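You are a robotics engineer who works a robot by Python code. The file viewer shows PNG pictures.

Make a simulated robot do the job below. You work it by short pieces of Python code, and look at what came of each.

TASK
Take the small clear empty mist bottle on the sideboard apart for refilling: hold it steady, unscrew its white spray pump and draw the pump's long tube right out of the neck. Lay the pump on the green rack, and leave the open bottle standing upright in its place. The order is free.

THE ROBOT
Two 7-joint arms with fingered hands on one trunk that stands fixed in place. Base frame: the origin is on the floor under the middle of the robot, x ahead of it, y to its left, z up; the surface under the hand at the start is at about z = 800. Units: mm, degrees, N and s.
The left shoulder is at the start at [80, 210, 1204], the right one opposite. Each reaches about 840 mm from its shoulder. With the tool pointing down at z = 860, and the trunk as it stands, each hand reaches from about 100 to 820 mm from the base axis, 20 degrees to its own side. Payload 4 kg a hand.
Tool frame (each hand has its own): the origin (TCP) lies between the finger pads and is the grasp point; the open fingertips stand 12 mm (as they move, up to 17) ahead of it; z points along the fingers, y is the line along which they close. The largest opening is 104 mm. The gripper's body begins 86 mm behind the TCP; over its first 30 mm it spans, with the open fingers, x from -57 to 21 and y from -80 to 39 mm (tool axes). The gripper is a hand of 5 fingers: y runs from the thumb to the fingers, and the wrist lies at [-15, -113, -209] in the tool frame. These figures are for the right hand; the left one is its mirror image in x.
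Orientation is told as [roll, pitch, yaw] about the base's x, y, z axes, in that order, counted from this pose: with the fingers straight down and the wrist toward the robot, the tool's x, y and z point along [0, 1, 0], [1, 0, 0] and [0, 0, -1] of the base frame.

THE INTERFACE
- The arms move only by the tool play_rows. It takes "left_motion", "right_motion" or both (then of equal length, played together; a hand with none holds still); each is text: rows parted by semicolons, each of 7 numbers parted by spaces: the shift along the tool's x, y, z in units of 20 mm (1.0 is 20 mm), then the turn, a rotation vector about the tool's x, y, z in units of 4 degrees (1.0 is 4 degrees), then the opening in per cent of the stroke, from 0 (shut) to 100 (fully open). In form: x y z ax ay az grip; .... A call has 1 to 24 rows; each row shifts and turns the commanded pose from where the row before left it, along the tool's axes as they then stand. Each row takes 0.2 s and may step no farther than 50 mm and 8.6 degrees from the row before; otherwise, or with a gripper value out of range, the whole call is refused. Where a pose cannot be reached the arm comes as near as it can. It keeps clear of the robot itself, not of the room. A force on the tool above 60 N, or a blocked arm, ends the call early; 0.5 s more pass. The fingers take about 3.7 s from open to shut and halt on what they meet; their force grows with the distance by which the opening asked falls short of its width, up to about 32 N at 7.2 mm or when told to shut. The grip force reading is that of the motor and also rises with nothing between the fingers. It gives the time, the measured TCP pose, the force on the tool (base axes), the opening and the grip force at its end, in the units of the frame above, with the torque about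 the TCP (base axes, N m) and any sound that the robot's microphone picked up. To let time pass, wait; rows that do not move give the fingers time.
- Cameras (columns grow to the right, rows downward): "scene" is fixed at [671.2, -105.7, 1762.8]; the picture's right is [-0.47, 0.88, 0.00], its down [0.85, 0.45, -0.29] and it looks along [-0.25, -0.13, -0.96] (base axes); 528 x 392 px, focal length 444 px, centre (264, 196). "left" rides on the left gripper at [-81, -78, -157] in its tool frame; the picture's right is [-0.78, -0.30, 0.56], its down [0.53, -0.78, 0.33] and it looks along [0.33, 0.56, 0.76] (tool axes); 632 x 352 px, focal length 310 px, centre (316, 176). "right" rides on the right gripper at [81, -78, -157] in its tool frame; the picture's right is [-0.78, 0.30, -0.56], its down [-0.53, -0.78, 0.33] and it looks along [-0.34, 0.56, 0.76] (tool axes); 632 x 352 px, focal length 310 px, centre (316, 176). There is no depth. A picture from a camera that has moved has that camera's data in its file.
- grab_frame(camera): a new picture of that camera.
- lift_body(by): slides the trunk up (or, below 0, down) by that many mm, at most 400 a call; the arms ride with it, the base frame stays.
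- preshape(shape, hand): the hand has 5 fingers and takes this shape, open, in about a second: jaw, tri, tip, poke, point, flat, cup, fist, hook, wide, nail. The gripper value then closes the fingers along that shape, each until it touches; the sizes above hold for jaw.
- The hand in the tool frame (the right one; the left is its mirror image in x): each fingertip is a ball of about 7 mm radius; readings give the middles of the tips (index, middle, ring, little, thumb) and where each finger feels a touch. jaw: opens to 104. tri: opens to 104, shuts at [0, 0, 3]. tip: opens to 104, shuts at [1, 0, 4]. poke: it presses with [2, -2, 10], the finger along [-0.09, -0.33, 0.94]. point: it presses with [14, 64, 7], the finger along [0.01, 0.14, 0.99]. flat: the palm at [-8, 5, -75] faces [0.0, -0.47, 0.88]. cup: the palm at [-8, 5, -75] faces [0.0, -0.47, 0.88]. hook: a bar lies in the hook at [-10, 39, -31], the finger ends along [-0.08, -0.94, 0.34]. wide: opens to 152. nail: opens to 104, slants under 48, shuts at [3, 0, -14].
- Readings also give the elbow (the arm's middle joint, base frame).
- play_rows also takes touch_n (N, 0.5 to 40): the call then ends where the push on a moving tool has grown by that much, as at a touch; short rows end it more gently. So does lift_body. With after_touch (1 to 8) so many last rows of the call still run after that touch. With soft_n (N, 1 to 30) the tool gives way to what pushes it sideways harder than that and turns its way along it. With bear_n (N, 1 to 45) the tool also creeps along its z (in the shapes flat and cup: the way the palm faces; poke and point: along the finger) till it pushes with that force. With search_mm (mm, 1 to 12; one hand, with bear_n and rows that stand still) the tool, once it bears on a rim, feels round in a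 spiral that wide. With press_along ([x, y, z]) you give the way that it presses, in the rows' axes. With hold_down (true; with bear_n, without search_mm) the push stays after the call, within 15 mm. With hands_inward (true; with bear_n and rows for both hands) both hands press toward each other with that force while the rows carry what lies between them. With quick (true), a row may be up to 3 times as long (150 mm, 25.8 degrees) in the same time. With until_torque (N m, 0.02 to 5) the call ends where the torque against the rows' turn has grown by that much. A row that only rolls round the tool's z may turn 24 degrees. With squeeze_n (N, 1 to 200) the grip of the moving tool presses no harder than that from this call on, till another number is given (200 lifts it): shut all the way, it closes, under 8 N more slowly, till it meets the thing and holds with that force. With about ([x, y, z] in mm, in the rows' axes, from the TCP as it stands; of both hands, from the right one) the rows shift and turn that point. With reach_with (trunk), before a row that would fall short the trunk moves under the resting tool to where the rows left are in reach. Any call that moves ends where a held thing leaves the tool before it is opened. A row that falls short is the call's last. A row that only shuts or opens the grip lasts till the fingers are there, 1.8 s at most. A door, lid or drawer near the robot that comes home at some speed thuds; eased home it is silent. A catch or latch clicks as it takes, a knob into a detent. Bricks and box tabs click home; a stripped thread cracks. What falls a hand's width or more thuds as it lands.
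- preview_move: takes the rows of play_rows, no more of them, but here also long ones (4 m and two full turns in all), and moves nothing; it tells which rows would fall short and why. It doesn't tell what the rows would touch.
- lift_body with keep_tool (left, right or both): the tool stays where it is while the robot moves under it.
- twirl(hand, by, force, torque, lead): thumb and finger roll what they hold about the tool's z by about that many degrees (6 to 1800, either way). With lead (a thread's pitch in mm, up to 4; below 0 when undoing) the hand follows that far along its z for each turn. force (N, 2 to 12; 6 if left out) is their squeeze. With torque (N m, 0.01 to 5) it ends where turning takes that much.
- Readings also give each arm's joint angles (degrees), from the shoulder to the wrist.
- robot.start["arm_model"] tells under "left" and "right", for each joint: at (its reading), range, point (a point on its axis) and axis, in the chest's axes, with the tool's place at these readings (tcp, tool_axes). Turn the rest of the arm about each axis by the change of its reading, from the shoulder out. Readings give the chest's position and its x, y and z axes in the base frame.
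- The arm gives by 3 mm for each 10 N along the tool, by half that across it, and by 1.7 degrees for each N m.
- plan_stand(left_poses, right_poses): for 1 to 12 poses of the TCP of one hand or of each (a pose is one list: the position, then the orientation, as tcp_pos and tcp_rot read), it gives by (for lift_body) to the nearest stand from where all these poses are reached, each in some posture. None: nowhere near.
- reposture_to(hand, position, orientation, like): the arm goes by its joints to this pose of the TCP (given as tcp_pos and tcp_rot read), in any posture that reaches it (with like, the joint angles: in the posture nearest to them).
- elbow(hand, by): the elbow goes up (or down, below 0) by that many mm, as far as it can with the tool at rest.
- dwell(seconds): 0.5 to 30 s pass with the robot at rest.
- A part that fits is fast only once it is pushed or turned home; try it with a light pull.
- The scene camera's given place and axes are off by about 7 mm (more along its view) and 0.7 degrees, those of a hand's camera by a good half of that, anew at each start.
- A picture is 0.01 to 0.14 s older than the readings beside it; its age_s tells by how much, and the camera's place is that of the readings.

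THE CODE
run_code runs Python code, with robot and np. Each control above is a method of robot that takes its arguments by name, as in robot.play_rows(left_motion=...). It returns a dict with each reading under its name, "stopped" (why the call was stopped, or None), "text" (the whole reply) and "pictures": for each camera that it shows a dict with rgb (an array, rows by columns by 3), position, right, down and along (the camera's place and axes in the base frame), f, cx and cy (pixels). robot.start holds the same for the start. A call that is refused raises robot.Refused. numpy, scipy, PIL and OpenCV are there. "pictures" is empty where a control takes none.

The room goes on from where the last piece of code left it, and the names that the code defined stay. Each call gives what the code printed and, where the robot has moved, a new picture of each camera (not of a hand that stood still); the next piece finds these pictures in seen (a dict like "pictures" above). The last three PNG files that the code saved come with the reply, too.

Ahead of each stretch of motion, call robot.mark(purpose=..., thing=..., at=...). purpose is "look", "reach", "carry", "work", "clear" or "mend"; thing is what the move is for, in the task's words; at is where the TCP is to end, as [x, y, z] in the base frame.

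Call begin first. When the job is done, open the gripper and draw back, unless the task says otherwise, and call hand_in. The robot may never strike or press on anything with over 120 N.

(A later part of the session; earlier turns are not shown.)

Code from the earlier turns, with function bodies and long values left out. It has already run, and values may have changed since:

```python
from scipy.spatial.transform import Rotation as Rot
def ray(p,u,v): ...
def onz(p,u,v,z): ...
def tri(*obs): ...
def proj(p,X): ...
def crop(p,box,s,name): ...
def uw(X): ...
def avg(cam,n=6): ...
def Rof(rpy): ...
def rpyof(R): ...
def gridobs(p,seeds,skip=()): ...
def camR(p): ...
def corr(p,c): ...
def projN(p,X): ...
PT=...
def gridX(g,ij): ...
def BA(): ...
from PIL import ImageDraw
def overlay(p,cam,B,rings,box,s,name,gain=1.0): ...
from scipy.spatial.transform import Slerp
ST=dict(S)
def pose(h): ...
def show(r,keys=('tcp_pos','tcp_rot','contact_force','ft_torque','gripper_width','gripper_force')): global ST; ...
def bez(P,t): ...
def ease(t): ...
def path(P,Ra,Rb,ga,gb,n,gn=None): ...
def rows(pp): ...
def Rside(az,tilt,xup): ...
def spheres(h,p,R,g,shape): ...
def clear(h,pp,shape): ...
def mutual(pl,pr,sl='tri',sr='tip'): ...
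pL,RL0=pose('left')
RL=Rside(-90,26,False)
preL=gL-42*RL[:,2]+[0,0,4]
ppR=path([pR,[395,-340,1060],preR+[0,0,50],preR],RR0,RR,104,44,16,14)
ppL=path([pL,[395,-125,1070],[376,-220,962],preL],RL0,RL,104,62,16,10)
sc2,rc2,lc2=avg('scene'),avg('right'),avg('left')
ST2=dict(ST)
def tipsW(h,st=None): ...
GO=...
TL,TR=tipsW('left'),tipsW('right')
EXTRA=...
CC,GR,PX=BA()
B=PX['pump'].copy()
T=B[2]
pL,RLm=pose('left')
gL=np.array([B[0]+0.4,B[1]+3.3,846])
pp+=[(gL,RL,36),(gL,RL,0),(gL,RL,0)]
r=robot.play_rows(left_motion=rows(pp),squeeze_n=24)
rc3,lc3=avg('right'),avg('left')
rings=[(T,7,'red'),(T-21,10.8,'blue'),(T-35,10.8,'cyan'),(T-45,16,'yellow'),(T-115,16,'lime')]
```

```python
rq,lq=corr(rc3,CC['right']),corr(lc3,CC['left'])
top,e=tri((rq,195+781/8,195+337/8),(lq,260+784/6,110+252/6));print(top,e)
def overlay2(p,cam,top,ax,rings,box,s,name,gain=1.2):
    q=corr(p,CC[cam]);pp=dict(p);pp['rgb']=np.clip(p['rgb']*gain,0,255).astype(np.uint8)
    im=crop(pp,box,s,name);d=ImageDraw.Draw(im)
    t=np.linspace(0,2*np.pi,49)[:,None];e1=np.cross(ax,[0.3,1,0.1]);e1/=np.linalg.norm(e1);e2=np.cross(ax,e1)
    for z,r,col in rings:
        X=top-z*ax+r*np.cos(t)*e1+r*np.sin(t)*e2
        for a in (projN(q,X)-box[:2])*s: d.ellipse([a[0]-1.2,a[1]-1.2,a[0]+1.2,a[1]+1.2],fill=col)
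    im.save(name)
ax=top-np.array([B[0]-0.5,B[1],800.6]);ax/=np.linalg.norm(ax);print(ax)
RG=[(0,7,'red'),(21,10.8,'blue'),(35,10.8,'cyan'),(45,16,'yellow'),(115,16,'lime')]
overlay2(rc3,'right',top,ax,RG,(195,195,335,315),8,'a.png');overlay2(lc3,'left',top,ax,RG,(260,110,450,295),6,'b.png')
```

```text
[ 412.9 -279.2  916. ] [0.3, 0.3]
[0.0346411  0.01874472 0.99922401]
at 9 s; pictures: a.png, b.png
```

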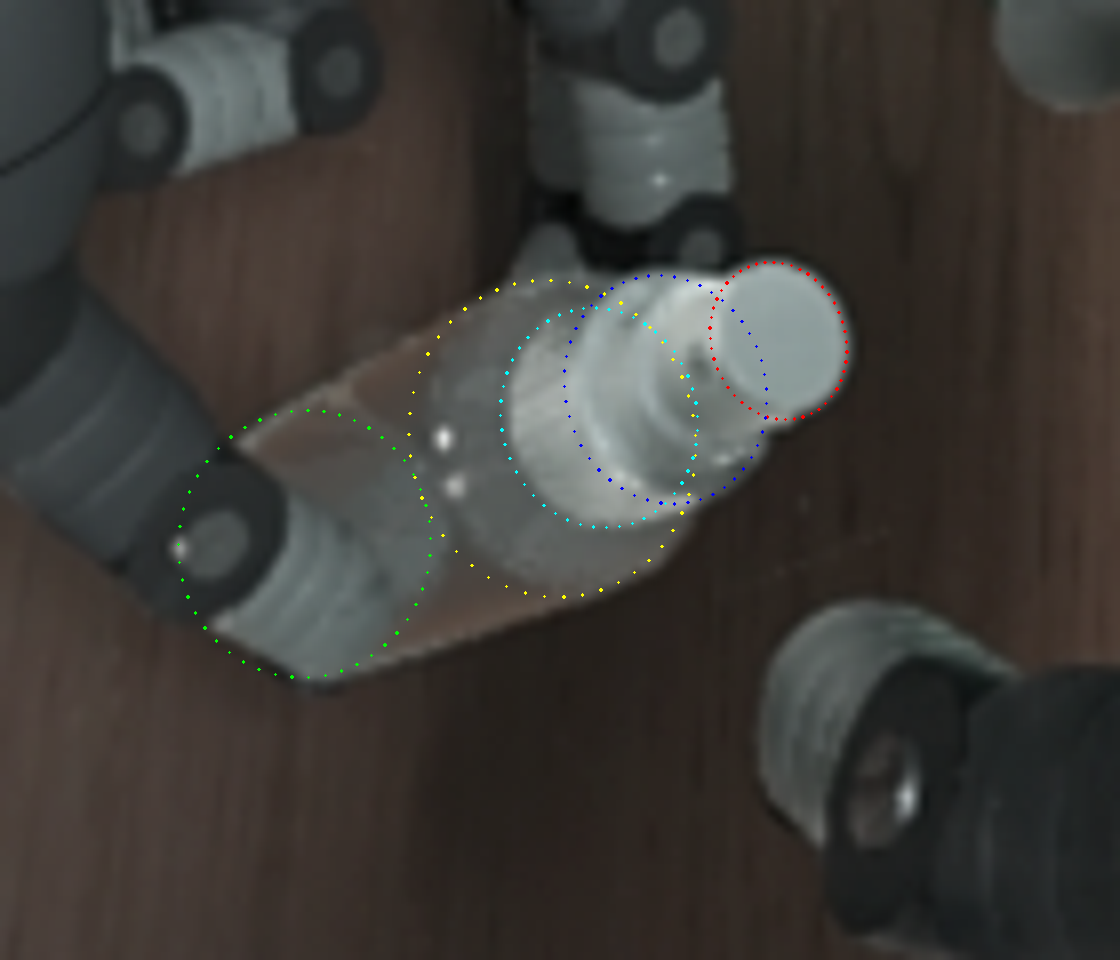

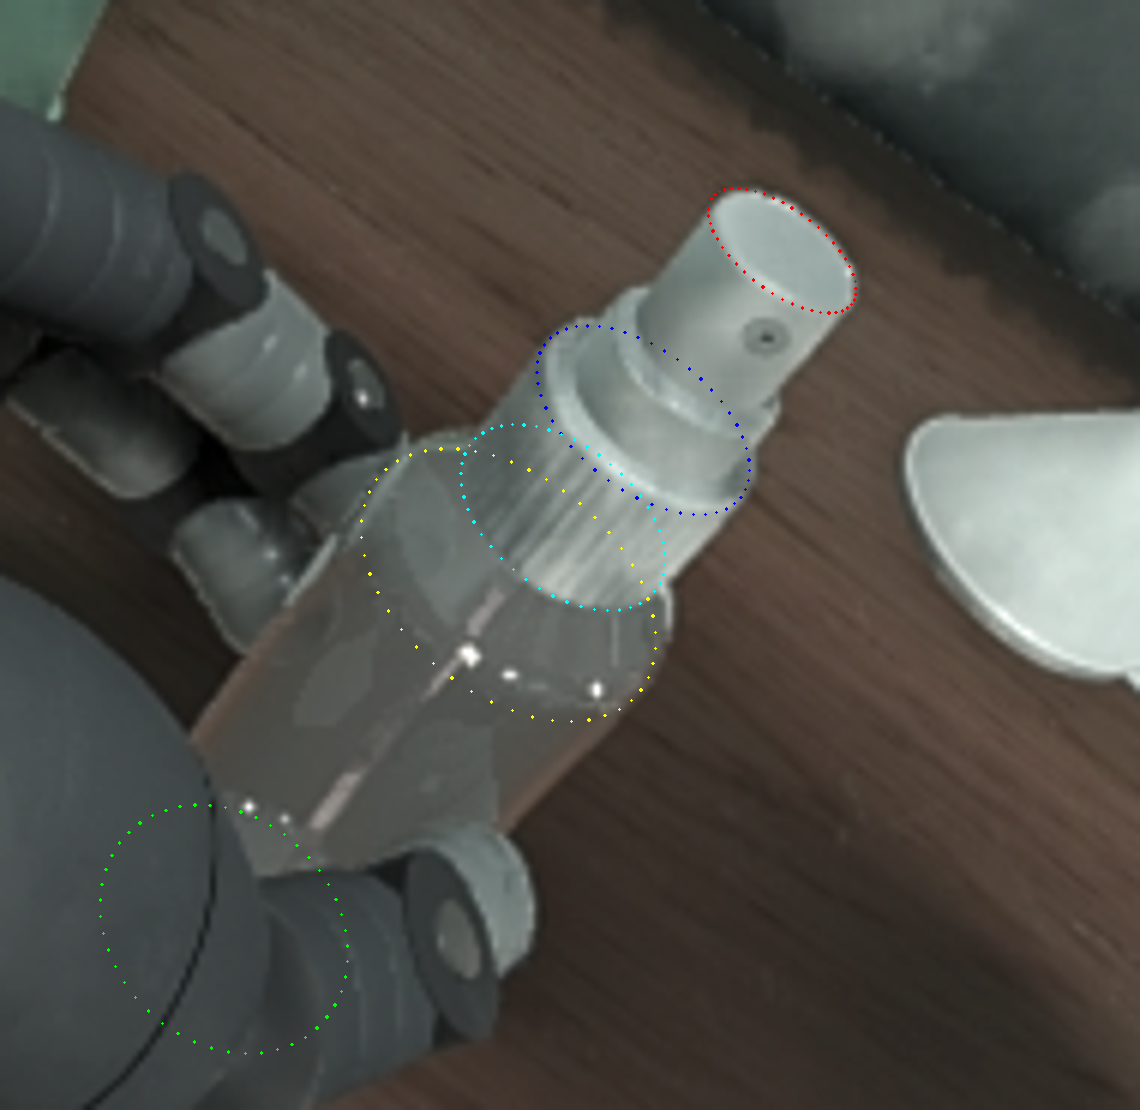

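```python
r2,l2=corr(rc2,CC['right']),corr(lc2,CC['left'])
p2,R2=np.array(ST2['right_tcp_pos']),Rof(ST2['right_tcp_rot'])
for n,a,b in [('mid DIP hub',(1078,662),(1503,280)),('idx DIP hub',(1012,530),(1238,259)),('idx PIP hub',(1076,460),(1314,110)),('thumb IP hub',(915,882),(1645,555))]:
    X,e=tri((r2,a[0]/3,a[1]/3),(l2,b[0]/3,b[1]/3));print(n,(R2.T@(X-p2)).round(1),e)
# where would the pump sit in the hand?
topH=p2+R2@np.array([0,0,3.6-28])
overlay2(lc2,'left',topH,-R2[:,2],RG[:3],(380,0,632,220),5,'a.png',2.0);overlay2(rc2,'right',topH,-R2[:,2],RG[:3],(270,120,450,330),5,'b.png',2.0)
```

```text
mid DIP hub [ -2.5   4.7 -30.9] [0.3, 0.3]
idx DIP hub [ 6.8 37.5 -9.3] [0.4, 0.4]
idx PIP hub [ 11.8  40.9 -34.5] [0.8, 0.8]
thumb IP hub [  7.8 -38.1 -17.3] [0.4, 0.4]
at 9 s; pictures: a.png, b.png
```

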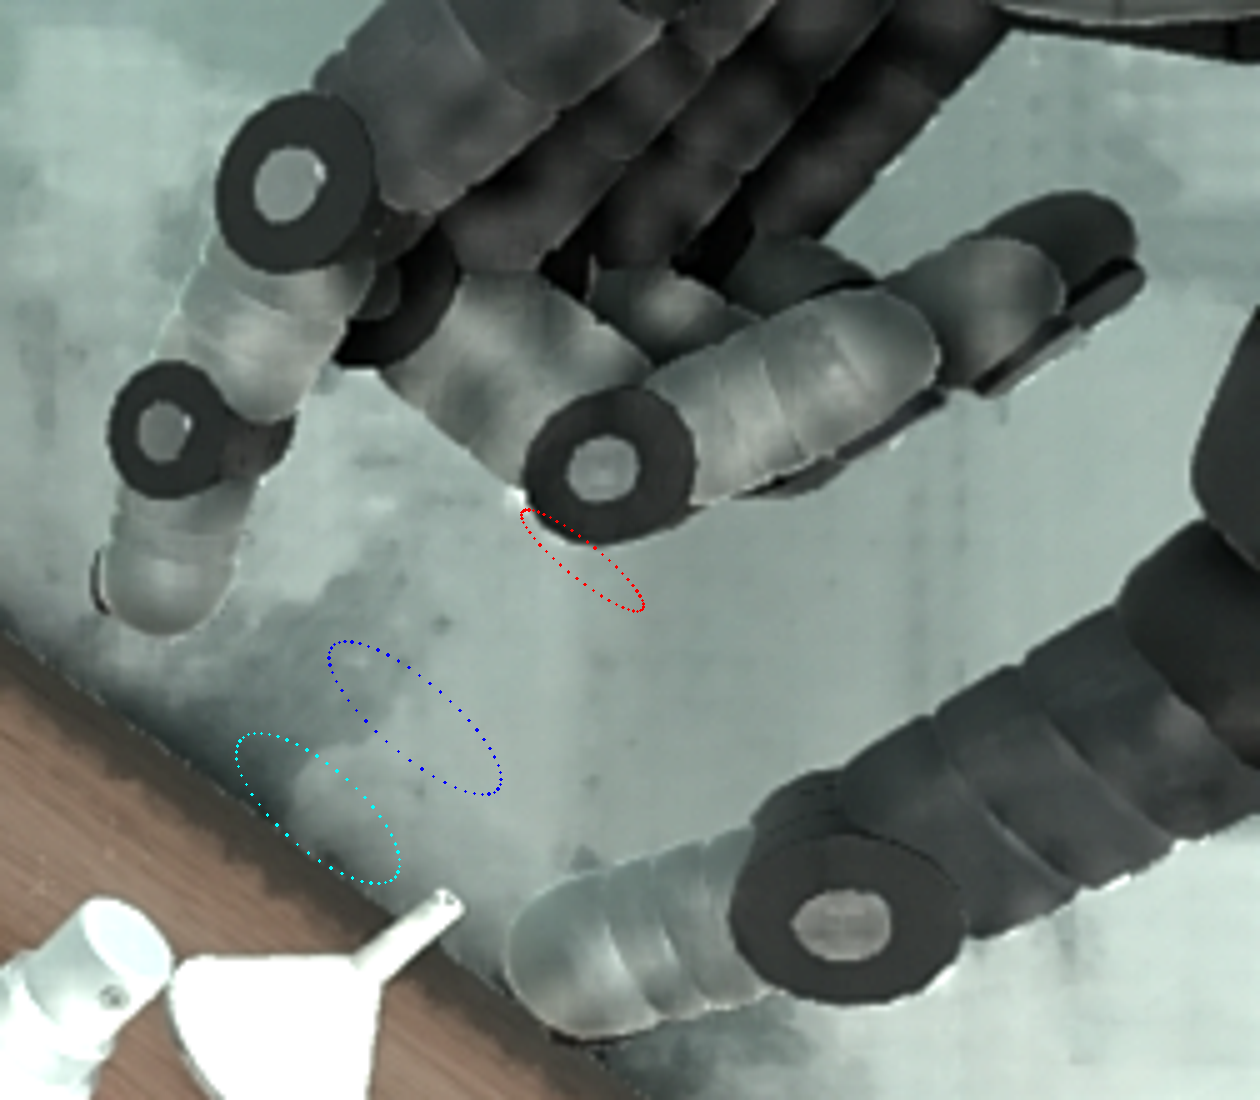

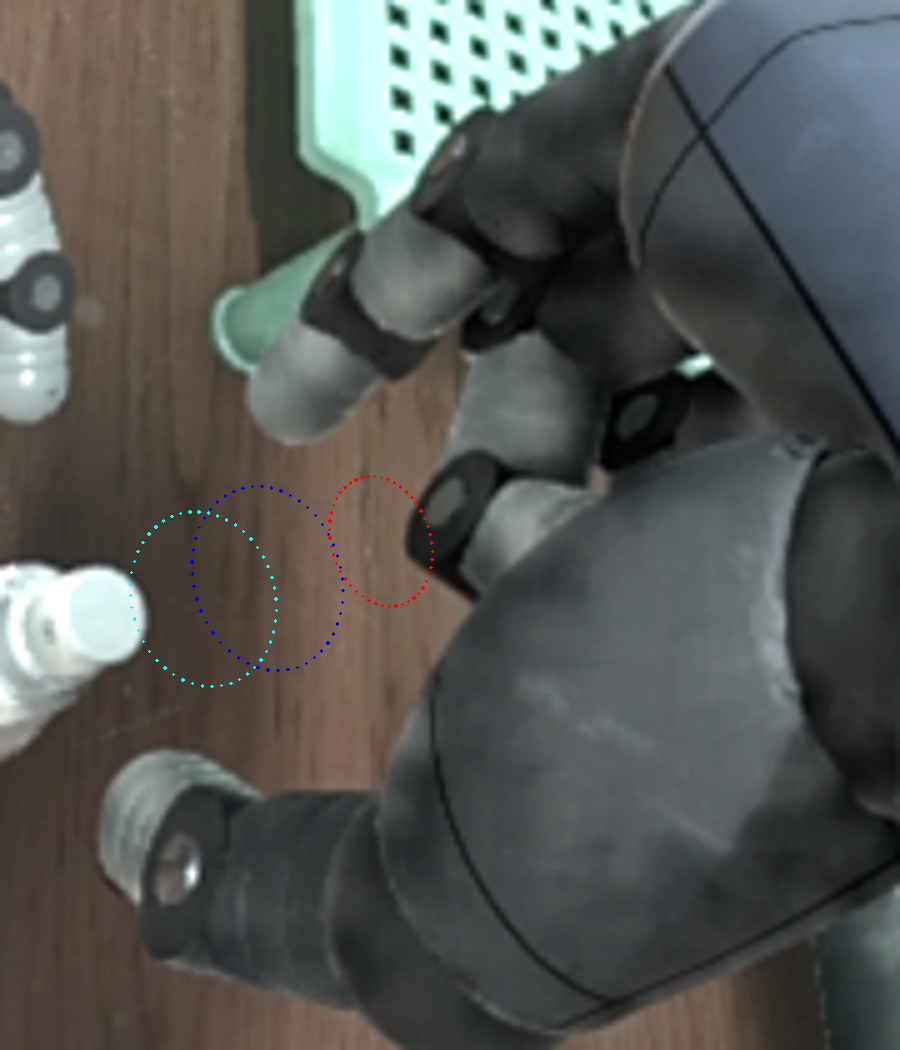

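```python
ax=np.array([0.036,0.024,1]);ax/=np.linalg.norm(ax)
def Rax(yaw,ax):
    v=np.cross([0,0,1],ax);return Rot.from_rotvec(v/np.linalg.norm(v)*np.arccos(ax[2])).as_matrix()@Rof([0,0,yaw])
RG1=Rax(20,ax)
gR=top-(25.6-3.6)*ax+0.3*RG1[:,0]
pR,RRm=pose('right')
pp=path([pR,gR+45*ax,gR+25*ax,gR],RRm,RG1,44,32,8)
pp+=[(gR,RG1,26),(gR,RG1,0),(gR,RG1,0)]
robot.mark(purpose='reach',thing='white spray pump',at=[float(v) for v in gR])
print(gR,rpyof(RG1))
r=robot.play_rows(right_motion=rows(pp),squeeze_n=24);show(r)
rc4,lc4=avg('right'),avg('left')
overlay2(rc4,'right',top,ax,RG,(240,170,400,320),7,'a.png',1.6);overlay2(lc4,'left',top,ax,RG,(260,90,480,295),6,'b.png',1.4)
```

```text
[ 412.00607901 -279.44563551  894.01749404] [-0.58668242  2.40702332 19.98767467]
time: 12.9
left_tcp_pos: [409.2, -277.7, 846.0]
left_tcp_rot: [-64.1, 0.1, -0.1]
left_contact_force: [0.1, 0.2, 0.5]
left_mean force: [0.15, -0.33, 0.7]
left_ft_torque: [0.01, 0.01, 0.02]
left_gripper_width: 26.6
left_gripper_force: 23.7
left_shape: tri
left_fingertips: [[-8.1, 20.6, 4.5], [8.8, 21.0, 3.4], [25.1, -5.5, -65.4], [35.9, -5.6, -69.7], [0.2, -19.4, 2.3]]
left_touch: [[-7.9, 17.1, 3.4], [8.0, 17.4, 5.4], -, -, [-0.4, -15.7, 3.4]]
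left_joint angles: [-77.2, 17.8, 32.1, 73.4, 1.1, -19.3, 62.7]
left_elbow: [85.3, 134.1, 910.2]
right_tcp_pos: [413.2, -279.8, 892.8]
right_tcp_rot: [-0.6, 2.3, 20.2]
right_contact_force: [-0.2, -0.2, 0.9]
right_mean force: [-0.05, 0.29, 0.22]
right_ft_torque: [0.0, 0.0, 0.0]
right_gripper_width: 19.5
right_gripper_force: 24.0
right_shape: tip
right_fingertips: [[2.2, 13.8, 3.5], [-8.4, -4.1, -55.0], [-24.9, -7.2, -62.4], [-37.3, -7.9, -68.0], [-0.3, -15.9, 2.1]]
right_touch: [[1.1, 11.0, 3.2], -, -, -, [0.3, -12.1, 2.1]]
right_joint angles: [88.3, 32.5, -77.4, 116.8, 43.9, -84.8, -12.1]
right_elbow: [65.7, -366.5, 949.3]
right joints allow a turn about the tool's z of: [80.0, -190.0]
trunk travel left (down, up): [-579.0, 261.0]
chest position: [0.9, -2.3, 1203.9]
chest axes: [[1.0, 0.0, -0.0015], [0.0, 1.0, 0.0013], [0.0015, -0.0013, 1.0]]
at 13 s; pictures: scene, right, a.png, b.png
```

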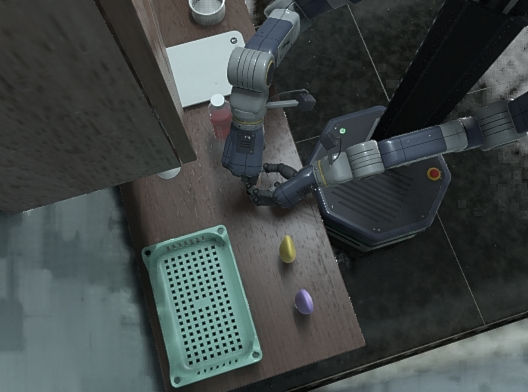

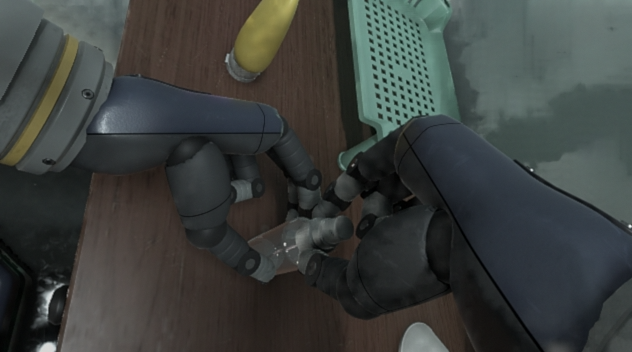

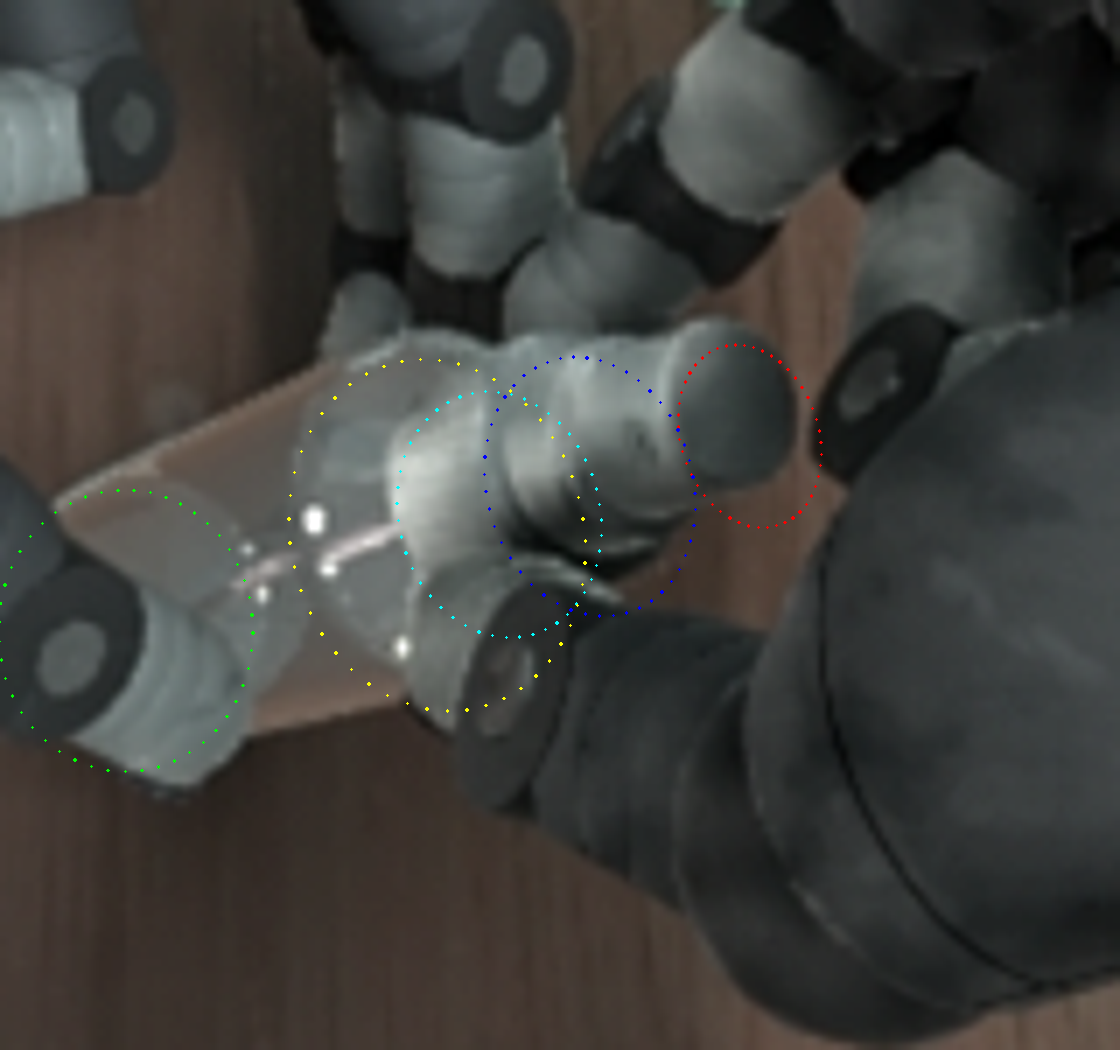

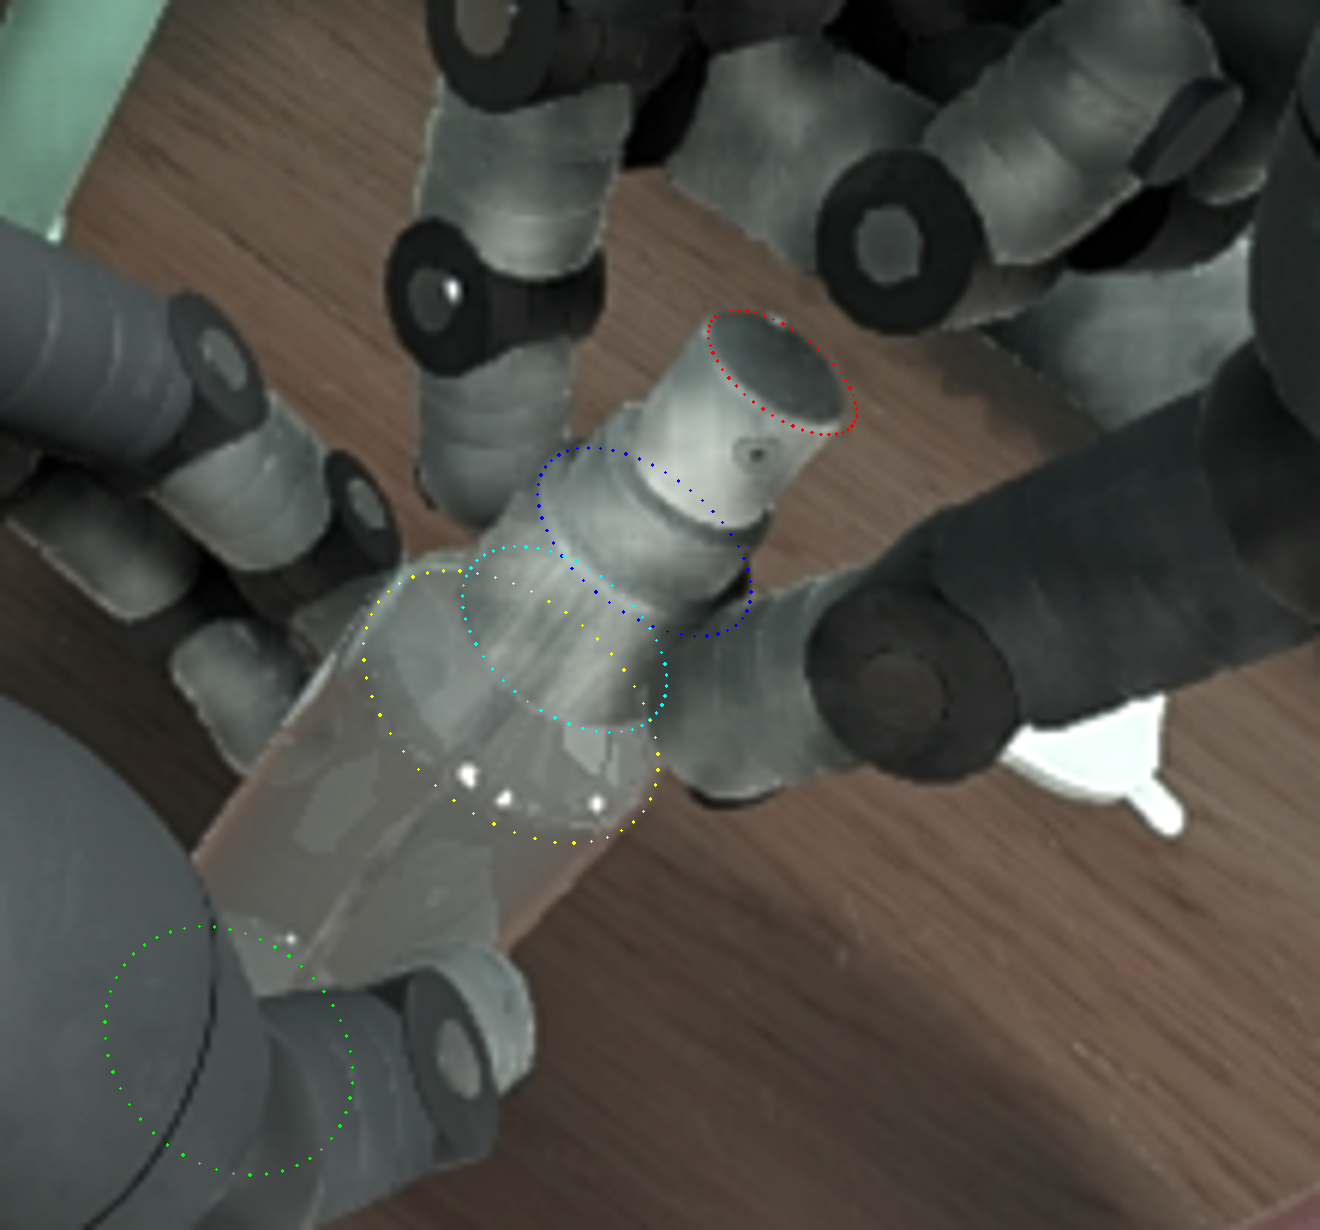

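```python
rq,lq=corr(rc4,CC['right']),corr(lc4,CC['left'])
top4,e=tri((rq,240+729/7,170+402/7),(lq,260+777/6,90+369/6));print(top4,e)
pR,RRm=pose('right');print('top in tool',RRm.T@(top4-pR))
cT=np.array([0.9,-0.6,2.8]);c0=pR+RRm@cT;print('collar',c0)
c1=np.array([411.8,-280.0,c0[2]+0.3])
pp=[]
n=8
for k in range(n+1):
    t=ease(k/n);R=RRm@Rot.from_rotvec([0,0,-np.radians(40*t)]).as_matrix()
    pp.append((c0+(c1-c0)*t-R@cT,R,0))
robot.mark(purpose='work',thing='white spray pump',at=[float(v) for v in pp[-1][0]])
r=robot.play_rows(right_motion=rows(pp));show(r)
rc5,lc5=avg('right'),avg('left')
overlay2(rc5,'right',top,ax,RG,(240,170,400,320),7,'a.png',1.6);overlay2(lc5,'left',top,ax,RG,(260,90,480,295),6,'b.png',1.4)
```

```text
[ 410.9 -275.2  918.4] [0.5, 0.5]
top in tool [  4.84335141  -1.5970768  -25.60861755]
collar [ 412.23092425 -279.22886145  890.01707116]
time: 15.0
left_tcp_pos: [410.1, -278.0, 845.6]
left_tcp_rot: [-64.0, 0.1, 0.1]
left_contact_force: [1.1, 0.4, 0.1]
left_ft_torque: [0.02, 0.04, 0.2]
left_gripper_width: 24.3
left_gripper_force: 24.0
left_shape: tri
left_fingertips: [[-8.9, 20.1, 3.7], [9.4, 20.1, 2.7], [25.1, -5.5, -65.4], [35.9, -5.6, -69.7], [-2.0, -19.2, 3.9]]
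left_touch: [[-9.4, 15.7, 2.8], [8.2, 16.1, 3.9], -, -, [-2.0, -15.7, 2.7]]
left_joint angles: [-77.7, 17.8, 32.7, 73.3, 0.2, -19.1, 63.4]
left_elbow: [87.2, 133.2, 912.5]
right_tcp_pos: [413.3, -279.6, 893.3]
right_tcp_rot: [1.1, 2.3, 60.2]
right_contact_force: [-0.2, 0.3, 0.2]
right_ft_torque: [0.0, -0.01, -0.18]
right_gripper_width: 18.5
right_gripper_force: 24.0
right_shape: tip
right_fingertips: [[0.1, 15.5, 2.7], [-8.2, -3.3, -58.9], [-25.0, -5.0, -66.0], [-37.0, -6.3, -71.0], [6.7, -15.8, 2.3]]
right_touch: [[0.5, 10.6, 2.8], -, -, -, [4.6, -10.4, 1.8]]
right_joint angles: [78.9, 45.6, -71.4, 100.6, 74.5, -89.5, -49.1]
right_elbow: [100.3, -418.7, 989.3]
right joints allow a turn about the tool's z of: [120.0, -150.0]
trunk travel left (down, up): [-579.0, 261.0]
chest position: [1.2, -2.6, 1204.3]
chest axes: [[1.0, 0.0, -0.0017], [0.0, 1.0, 0.0015], [0.0017, -0.0015, 1.0]]
at 15 s; pictures: scene, right, a.png, b.png
```

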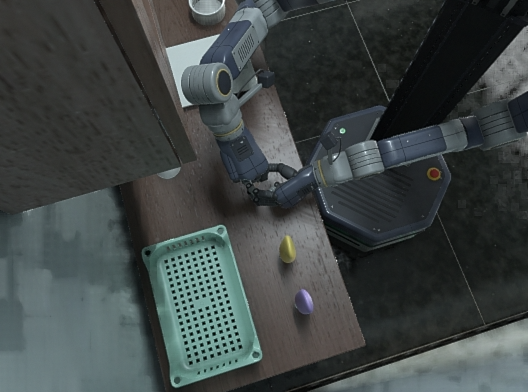

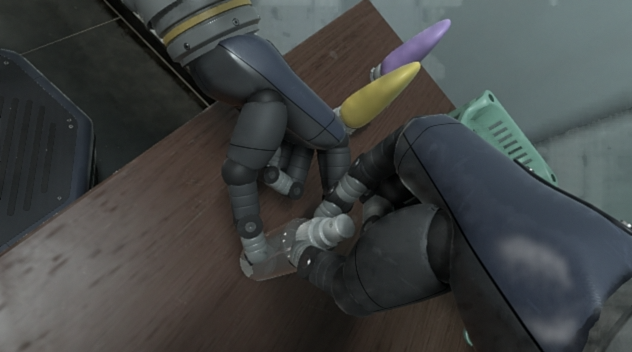

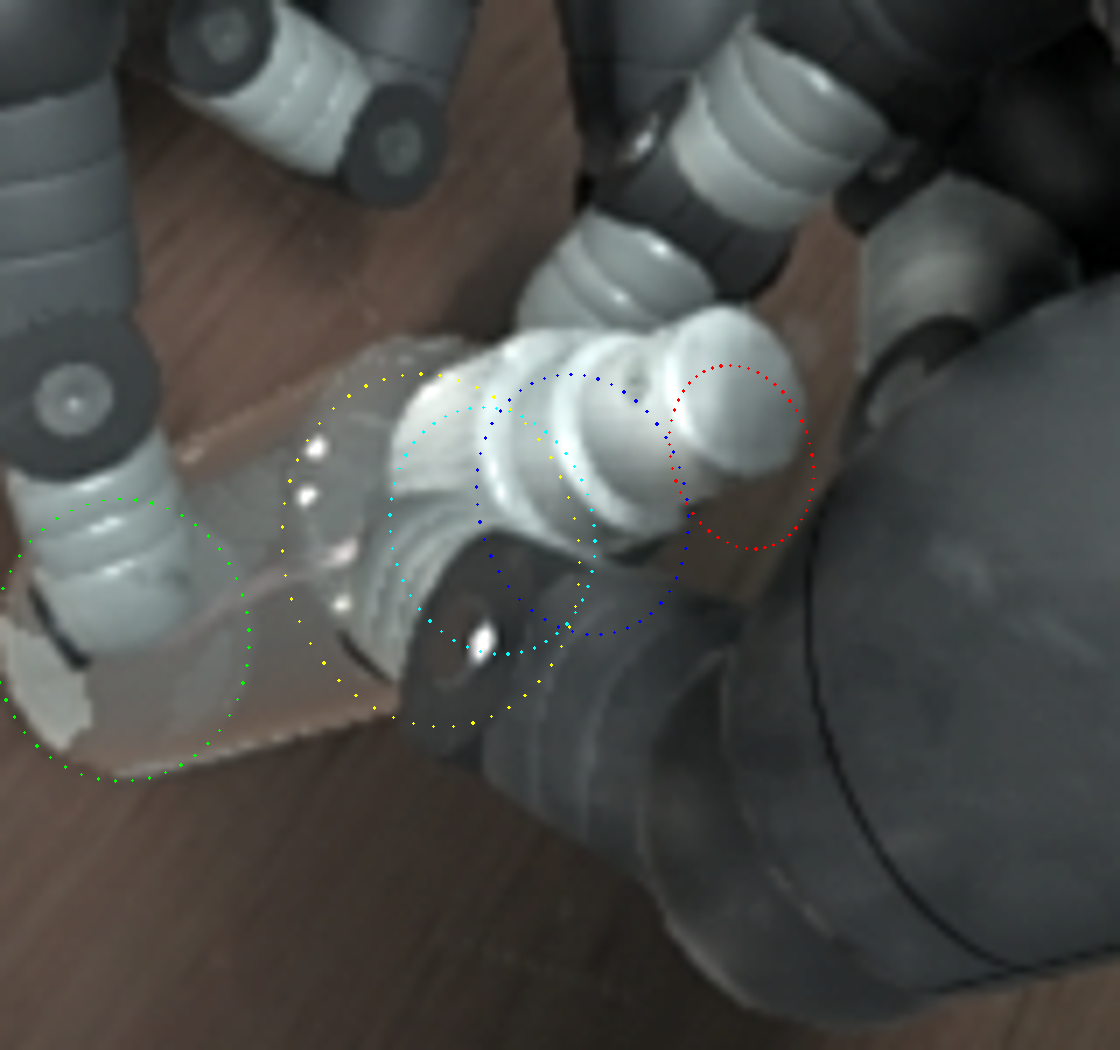

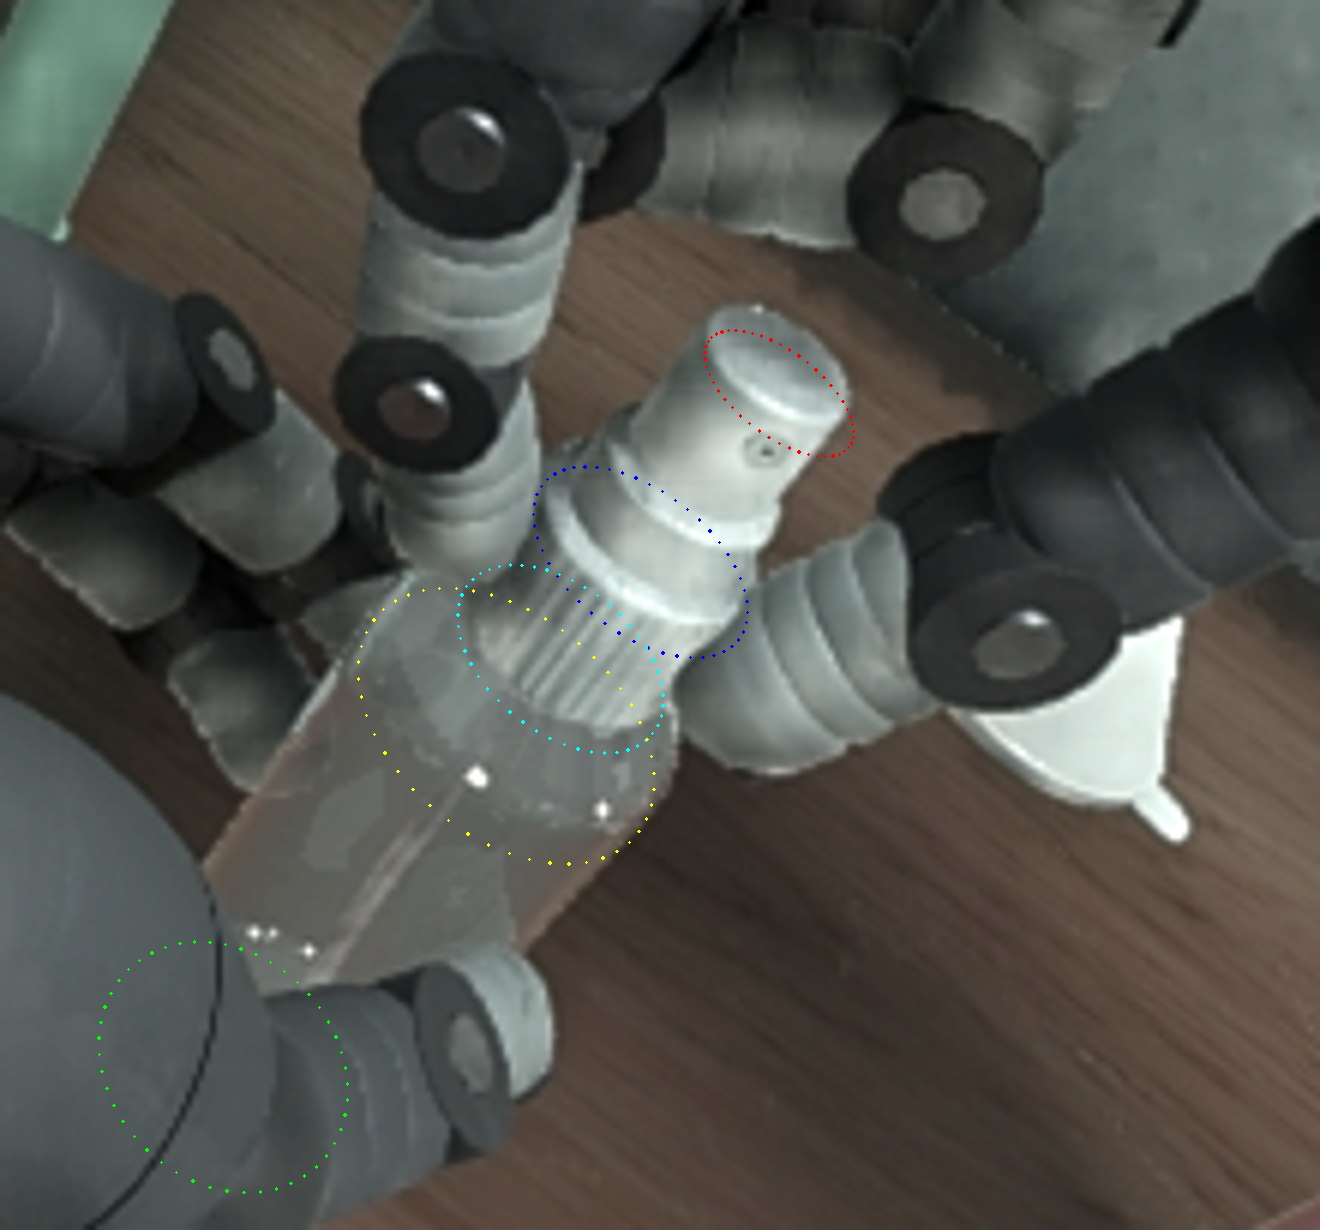

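```python
rq,lq=corr(rc5,CC['right']),corr(lc5,CC['left'])
top5,e=tri((rq,240+738/7,170+390/7),(lq,260+777/6,90+364/6));print(top5,e)
pR,RRm=pose('right');print('top in tool',RRm.T@(top5-pR))
cT=np.array([2.9,0,2.4]);c0=pR+RRm@cT;print('collar',c0)
c1=np.array([411.5,-281.0,c0[2]-0.3])
Rend=Rax(90,np.array([0.025,0.01,0.99964]))
sl=Slerp([0,1],Rot.from_matrix([RRm,Rend]))
pp=[(pR,RRm,0)]
n=7
for k in range(n+1):
    t=ease(k/n);R=sl(t).as_matrix()
    pp.append((c0+(c1-c0)*t-R@cT,R,0))
print(clear('right',pp,'tip'))
robot.mark(purpose='work',thing='white spray pump',at=[float(v) for v in pp[-1][0]])
r=robot.play_rows(right_motion=rows(pp),left_motion='; '.join(['0 0 0 0 0 0 0']*(len(pp)-1)),squeeze_n=32);show(r)
rc6,lc6=avg('right'),avg('left')
overlay2(rc6,'right',top,ax,RG,(240,170,400,320),7,'a.png',1.4);overlay2(lc6,'left',top,ax,RG,(260,90,480,295),6,'b.png',1.2)
```

```text
[ 411.  -274.6  919.8] [0.5, 0.5]
top in tool [  4.99068911   2.12972011 -26.51598224]
collar [ 410.69721513 -278.21776936  890.95800312]
{'yellow': 87, 'purple': 184, 'pink': 60, 'bottle': -8, 'funnel': 167, 'table': 79}
time: 16.9
left_tcp_pos: [415.1, -276.4, 846.4]
left_tcp_rot: [-63.8, 1.1, 0.3]
left_contact_force: [6.9, -2.3, -0.1]
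left_ft_torque: [0.11, 0.35, 0.01]
left_gripper_width: 20.2
left_gripper_force: 31.9
left_shape: tri
left_fingertips: [[-11.8, 23.0, 4.8], [6.9, 20.8, 4.8], [25.1, -5.5, -65.4], [35.9, -5.6, -69.7], [-0.9, -17.0, 2.6]]
left_touch: [[-12.6, 19.3, 4.7], [6.2, 17.9, 6.3], -, -, [-1.1, -13.3, 3.4]]
left_joint angles: [-76.7, 18.4, 32.4, 73.2, 1.1, -20.4, 62.7]
left_elbow: [88.0, 127.2, 913.4]
right_tcp_pos: [410.7, -279.0, 894.0]
right_tcp_rot: [1.7, 1.1, 81.2]
right_contact_force: [-6.6, 2.5, 0.3]
right_ft_torque: [0.0, -0.04, 0.02]
right_gripper_width: 1.6
right_gripper_force: 32.3
right_shape: tip
right_fingertips: [[2.3, 5.0, 3.2], [-9.5, -4.2, -49.2], [-24.9, -7.0, -57.0], [-35.7, -7.8, -64.4], [4.0, -3.7, 0.9]]
right_joint angles: [72.1, 50.6, -69.5, 91.5, 84.3, -96.5, -67.6]
right_elbow: [130.2, -433.0, 1006.9]
left joints allow a turn about the tool's z of: [10.0, -180.0]
right joints allow a turn about the tool's z of: [140.0, -130.0]
trunk travel left (down, up): [-579.0, 261.0]
chest position: [1.3, -2.8, 1204.3]
chest axes: [[1.0, 0.0, -0.0019], [0.0, 1.0, 0.0017], [0.0019, -0.0017, 1.0]]
stopped in row 6 (right hand): the held thing left the tool; the commanded pose is now the measured one
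at 17 s; pictures: scene, right, left, a.png, b.png
```

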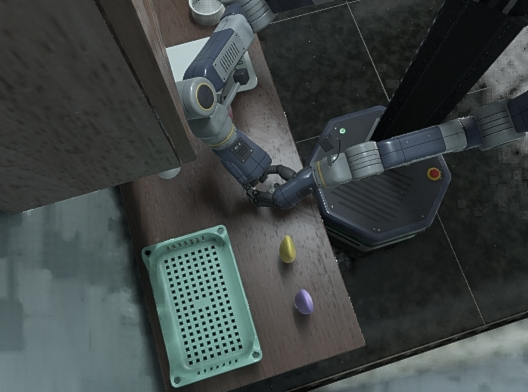

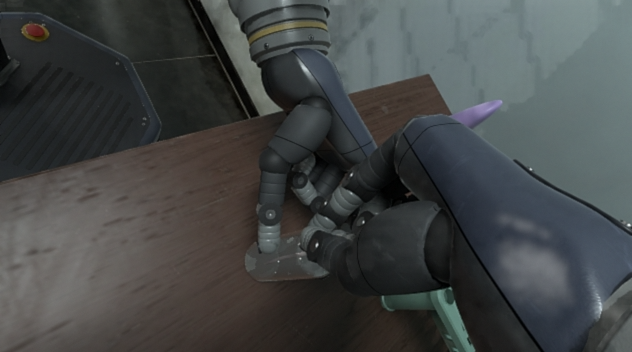

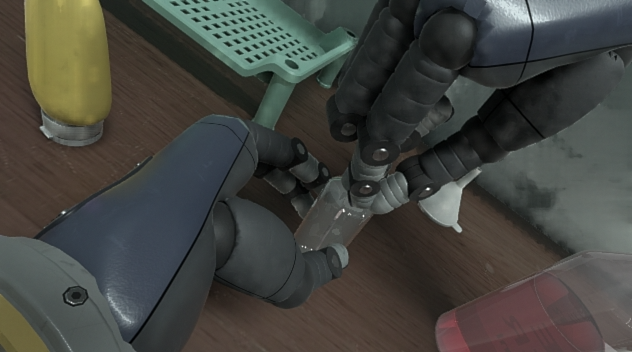

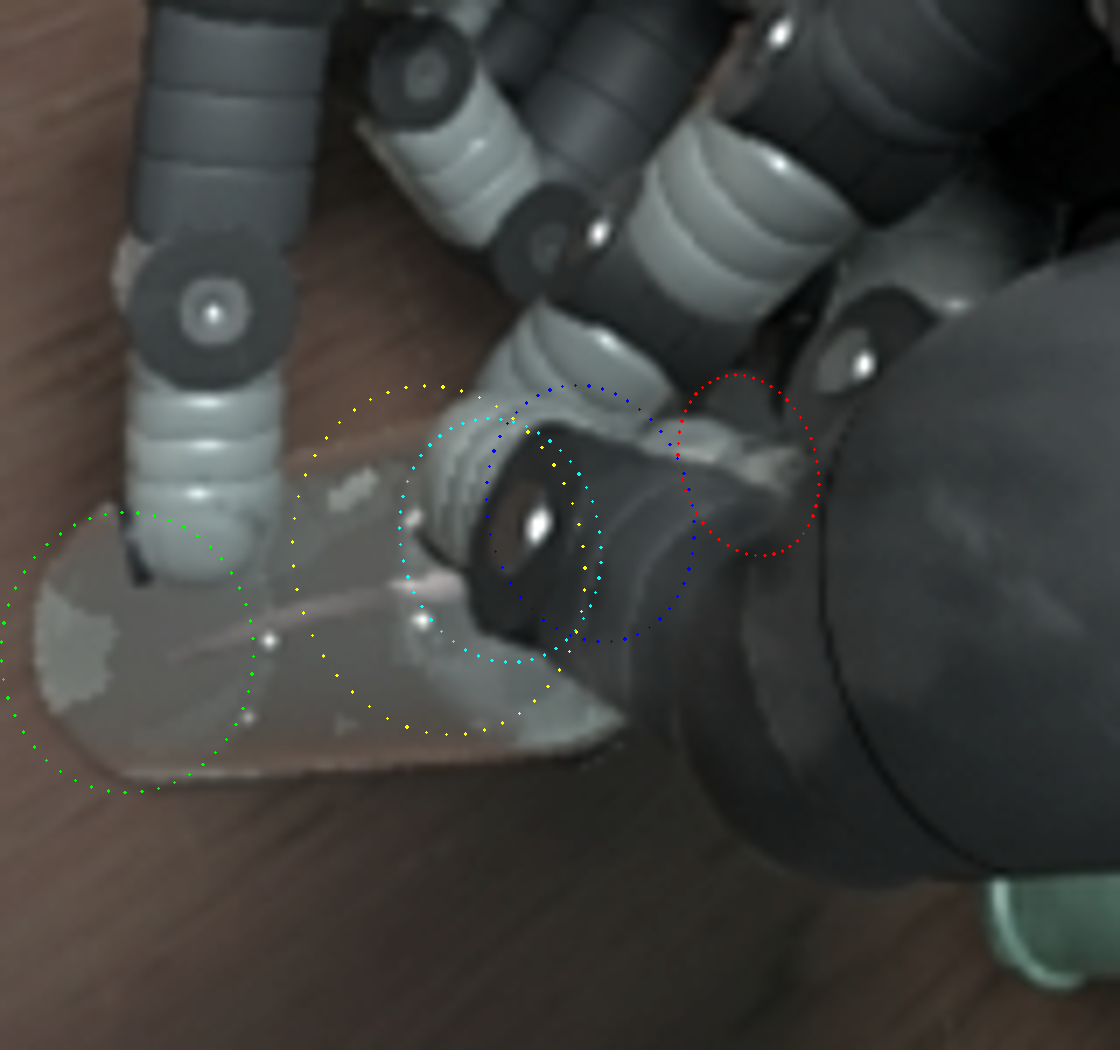

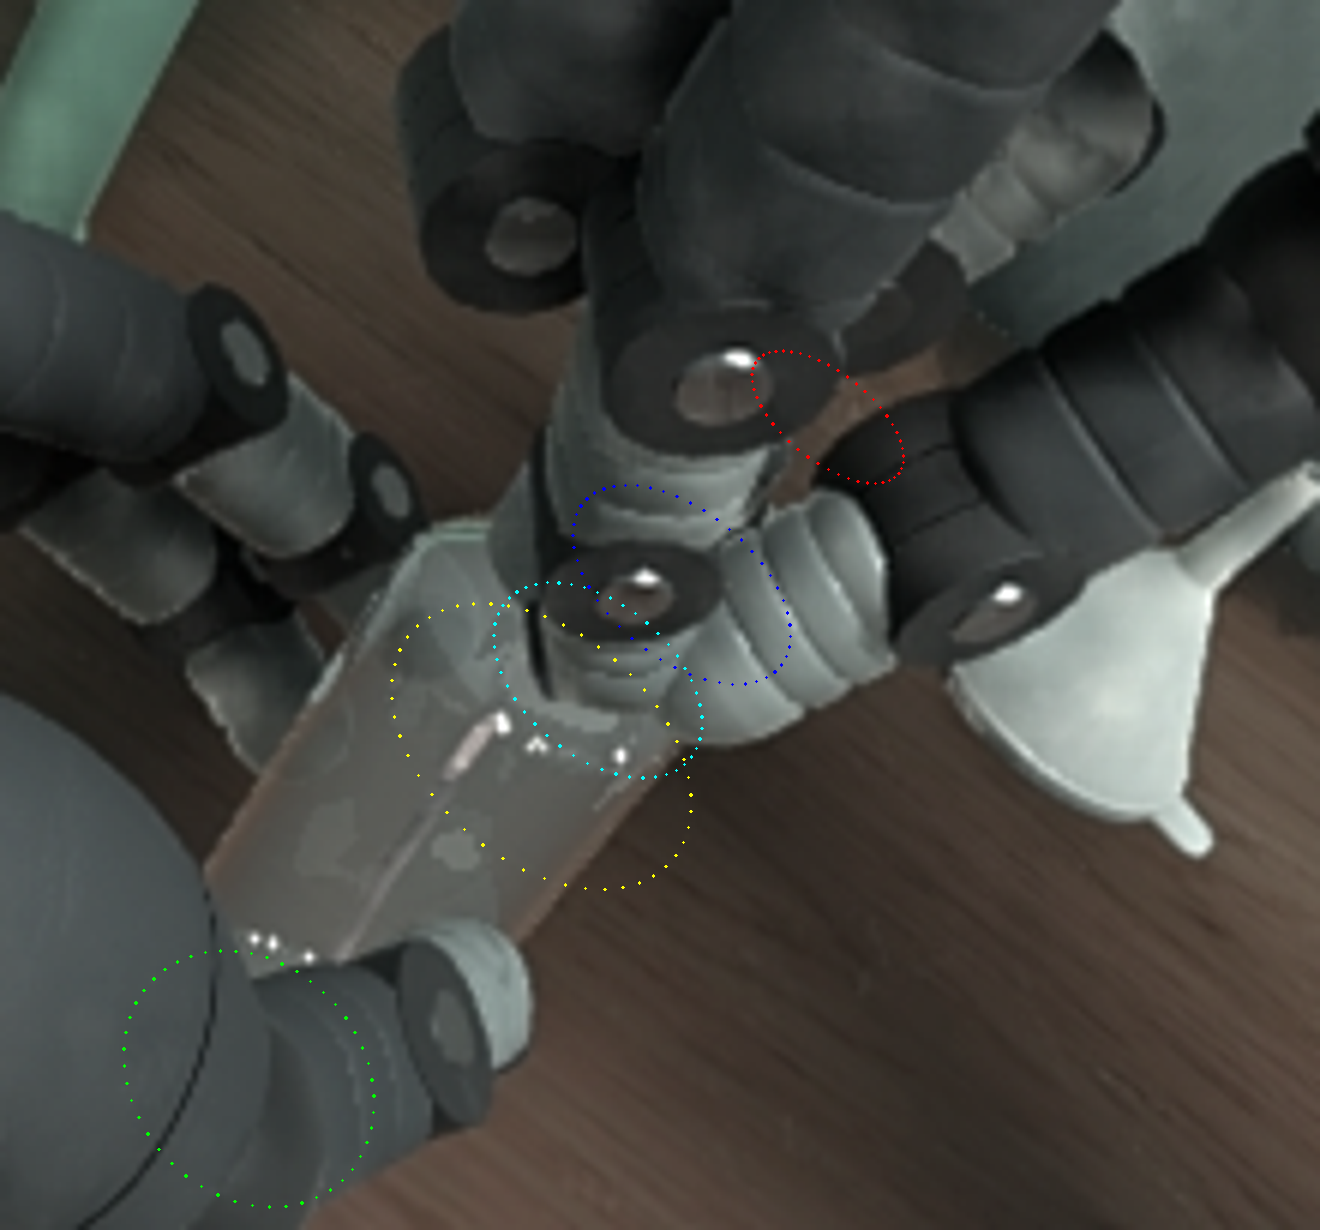

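```python
pR,RRm=pose('right')
robot.mark(purpose='mend',thing='white spray pump',at=[float(v) for v in pR])
r=robot.play_rows(right_motion='0 0 0 0 0 0 40');show(r)
rc7,lc7=avg('right'),avg('left')
overlay2(rc7,'right',top,ax,RG,(240,170,400,320),7,'a.png',1.4);overlay2(lc7,'left',top,ax,RG,(260,90,480,295),6,'b.png',1.2)
```

```text
time: 19.5
left_tcp_pos: [412.5, -278.3, 846.9]
left_tcp_rot: [-63.9, 0.5, 0.3]
left_contact_force: [0.2, 0.3, 2.8]
left_mean force: [1.02, -0.69, 1.78]
left_ft_torque: [0.03, -0.05, -0.03]
left_gripper_width: 21.2
left_gripper_force: 32.0
left_shape: tri
left_fingertips: [[-8.9, 21.2, 4.7], [6.8, 21.5, 3.9], [25.1, -5.5, -65.4], [35.9, -5.6, -69.7], [1.6, -18.0, 1.7]]
left_touch: [[-9.0, 16.2, 4.3], [6.1, 17.3, 6.3], -, -, [0.5, -14.4, 2.7]]
left_joint angles: [-77.1, 18.0, 32.4, 73.4, 0.8, -20.0, 62.9]
left_elbow: [88.2, 133.6, 917.0]
right_tcp_pos: [409.4, -278.3, 893.8]
right_tcp_rot: [1.9, 1.0, 81.6]
right_contact_force: [-0.5, -0.1, 0.3]
right_mean force: [-1.27, 0.65, -0.25]
right_ft_torque: [0.01, 0.04, 0.01]
right_gripper_width: 41.6
right_gripper_force: 0.1
right_shape: tip
right_fingertips: [[1.0, 29.3, 4.5], [-7.8, -3.8, -47.6], [-25.0, -7.4, -55.7], [-35.6, -8.0, -61.8], [1.0, -29.2, 2.4]]
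right_joint angles: [72.0, 50.6, -69.5, 91.3, 84.5, -96.8, -67.8]
right_elbow: [133.4, -433.3, 1007.7]
right joints allow a turn about the tool's z of: [140.0, -130.0]
trunk travel left (down, up): [-579.0, 261.0]
chest position: [1.3, -2.6, 1204.3]
chest axes: [[1.0, 0.0001, -0.0018], [-0.0001, 1.0, 0.0015], [0.0018, -0.0015, 1.0]]
at 19 s; pictures: scene, right, a.png, b.png
```

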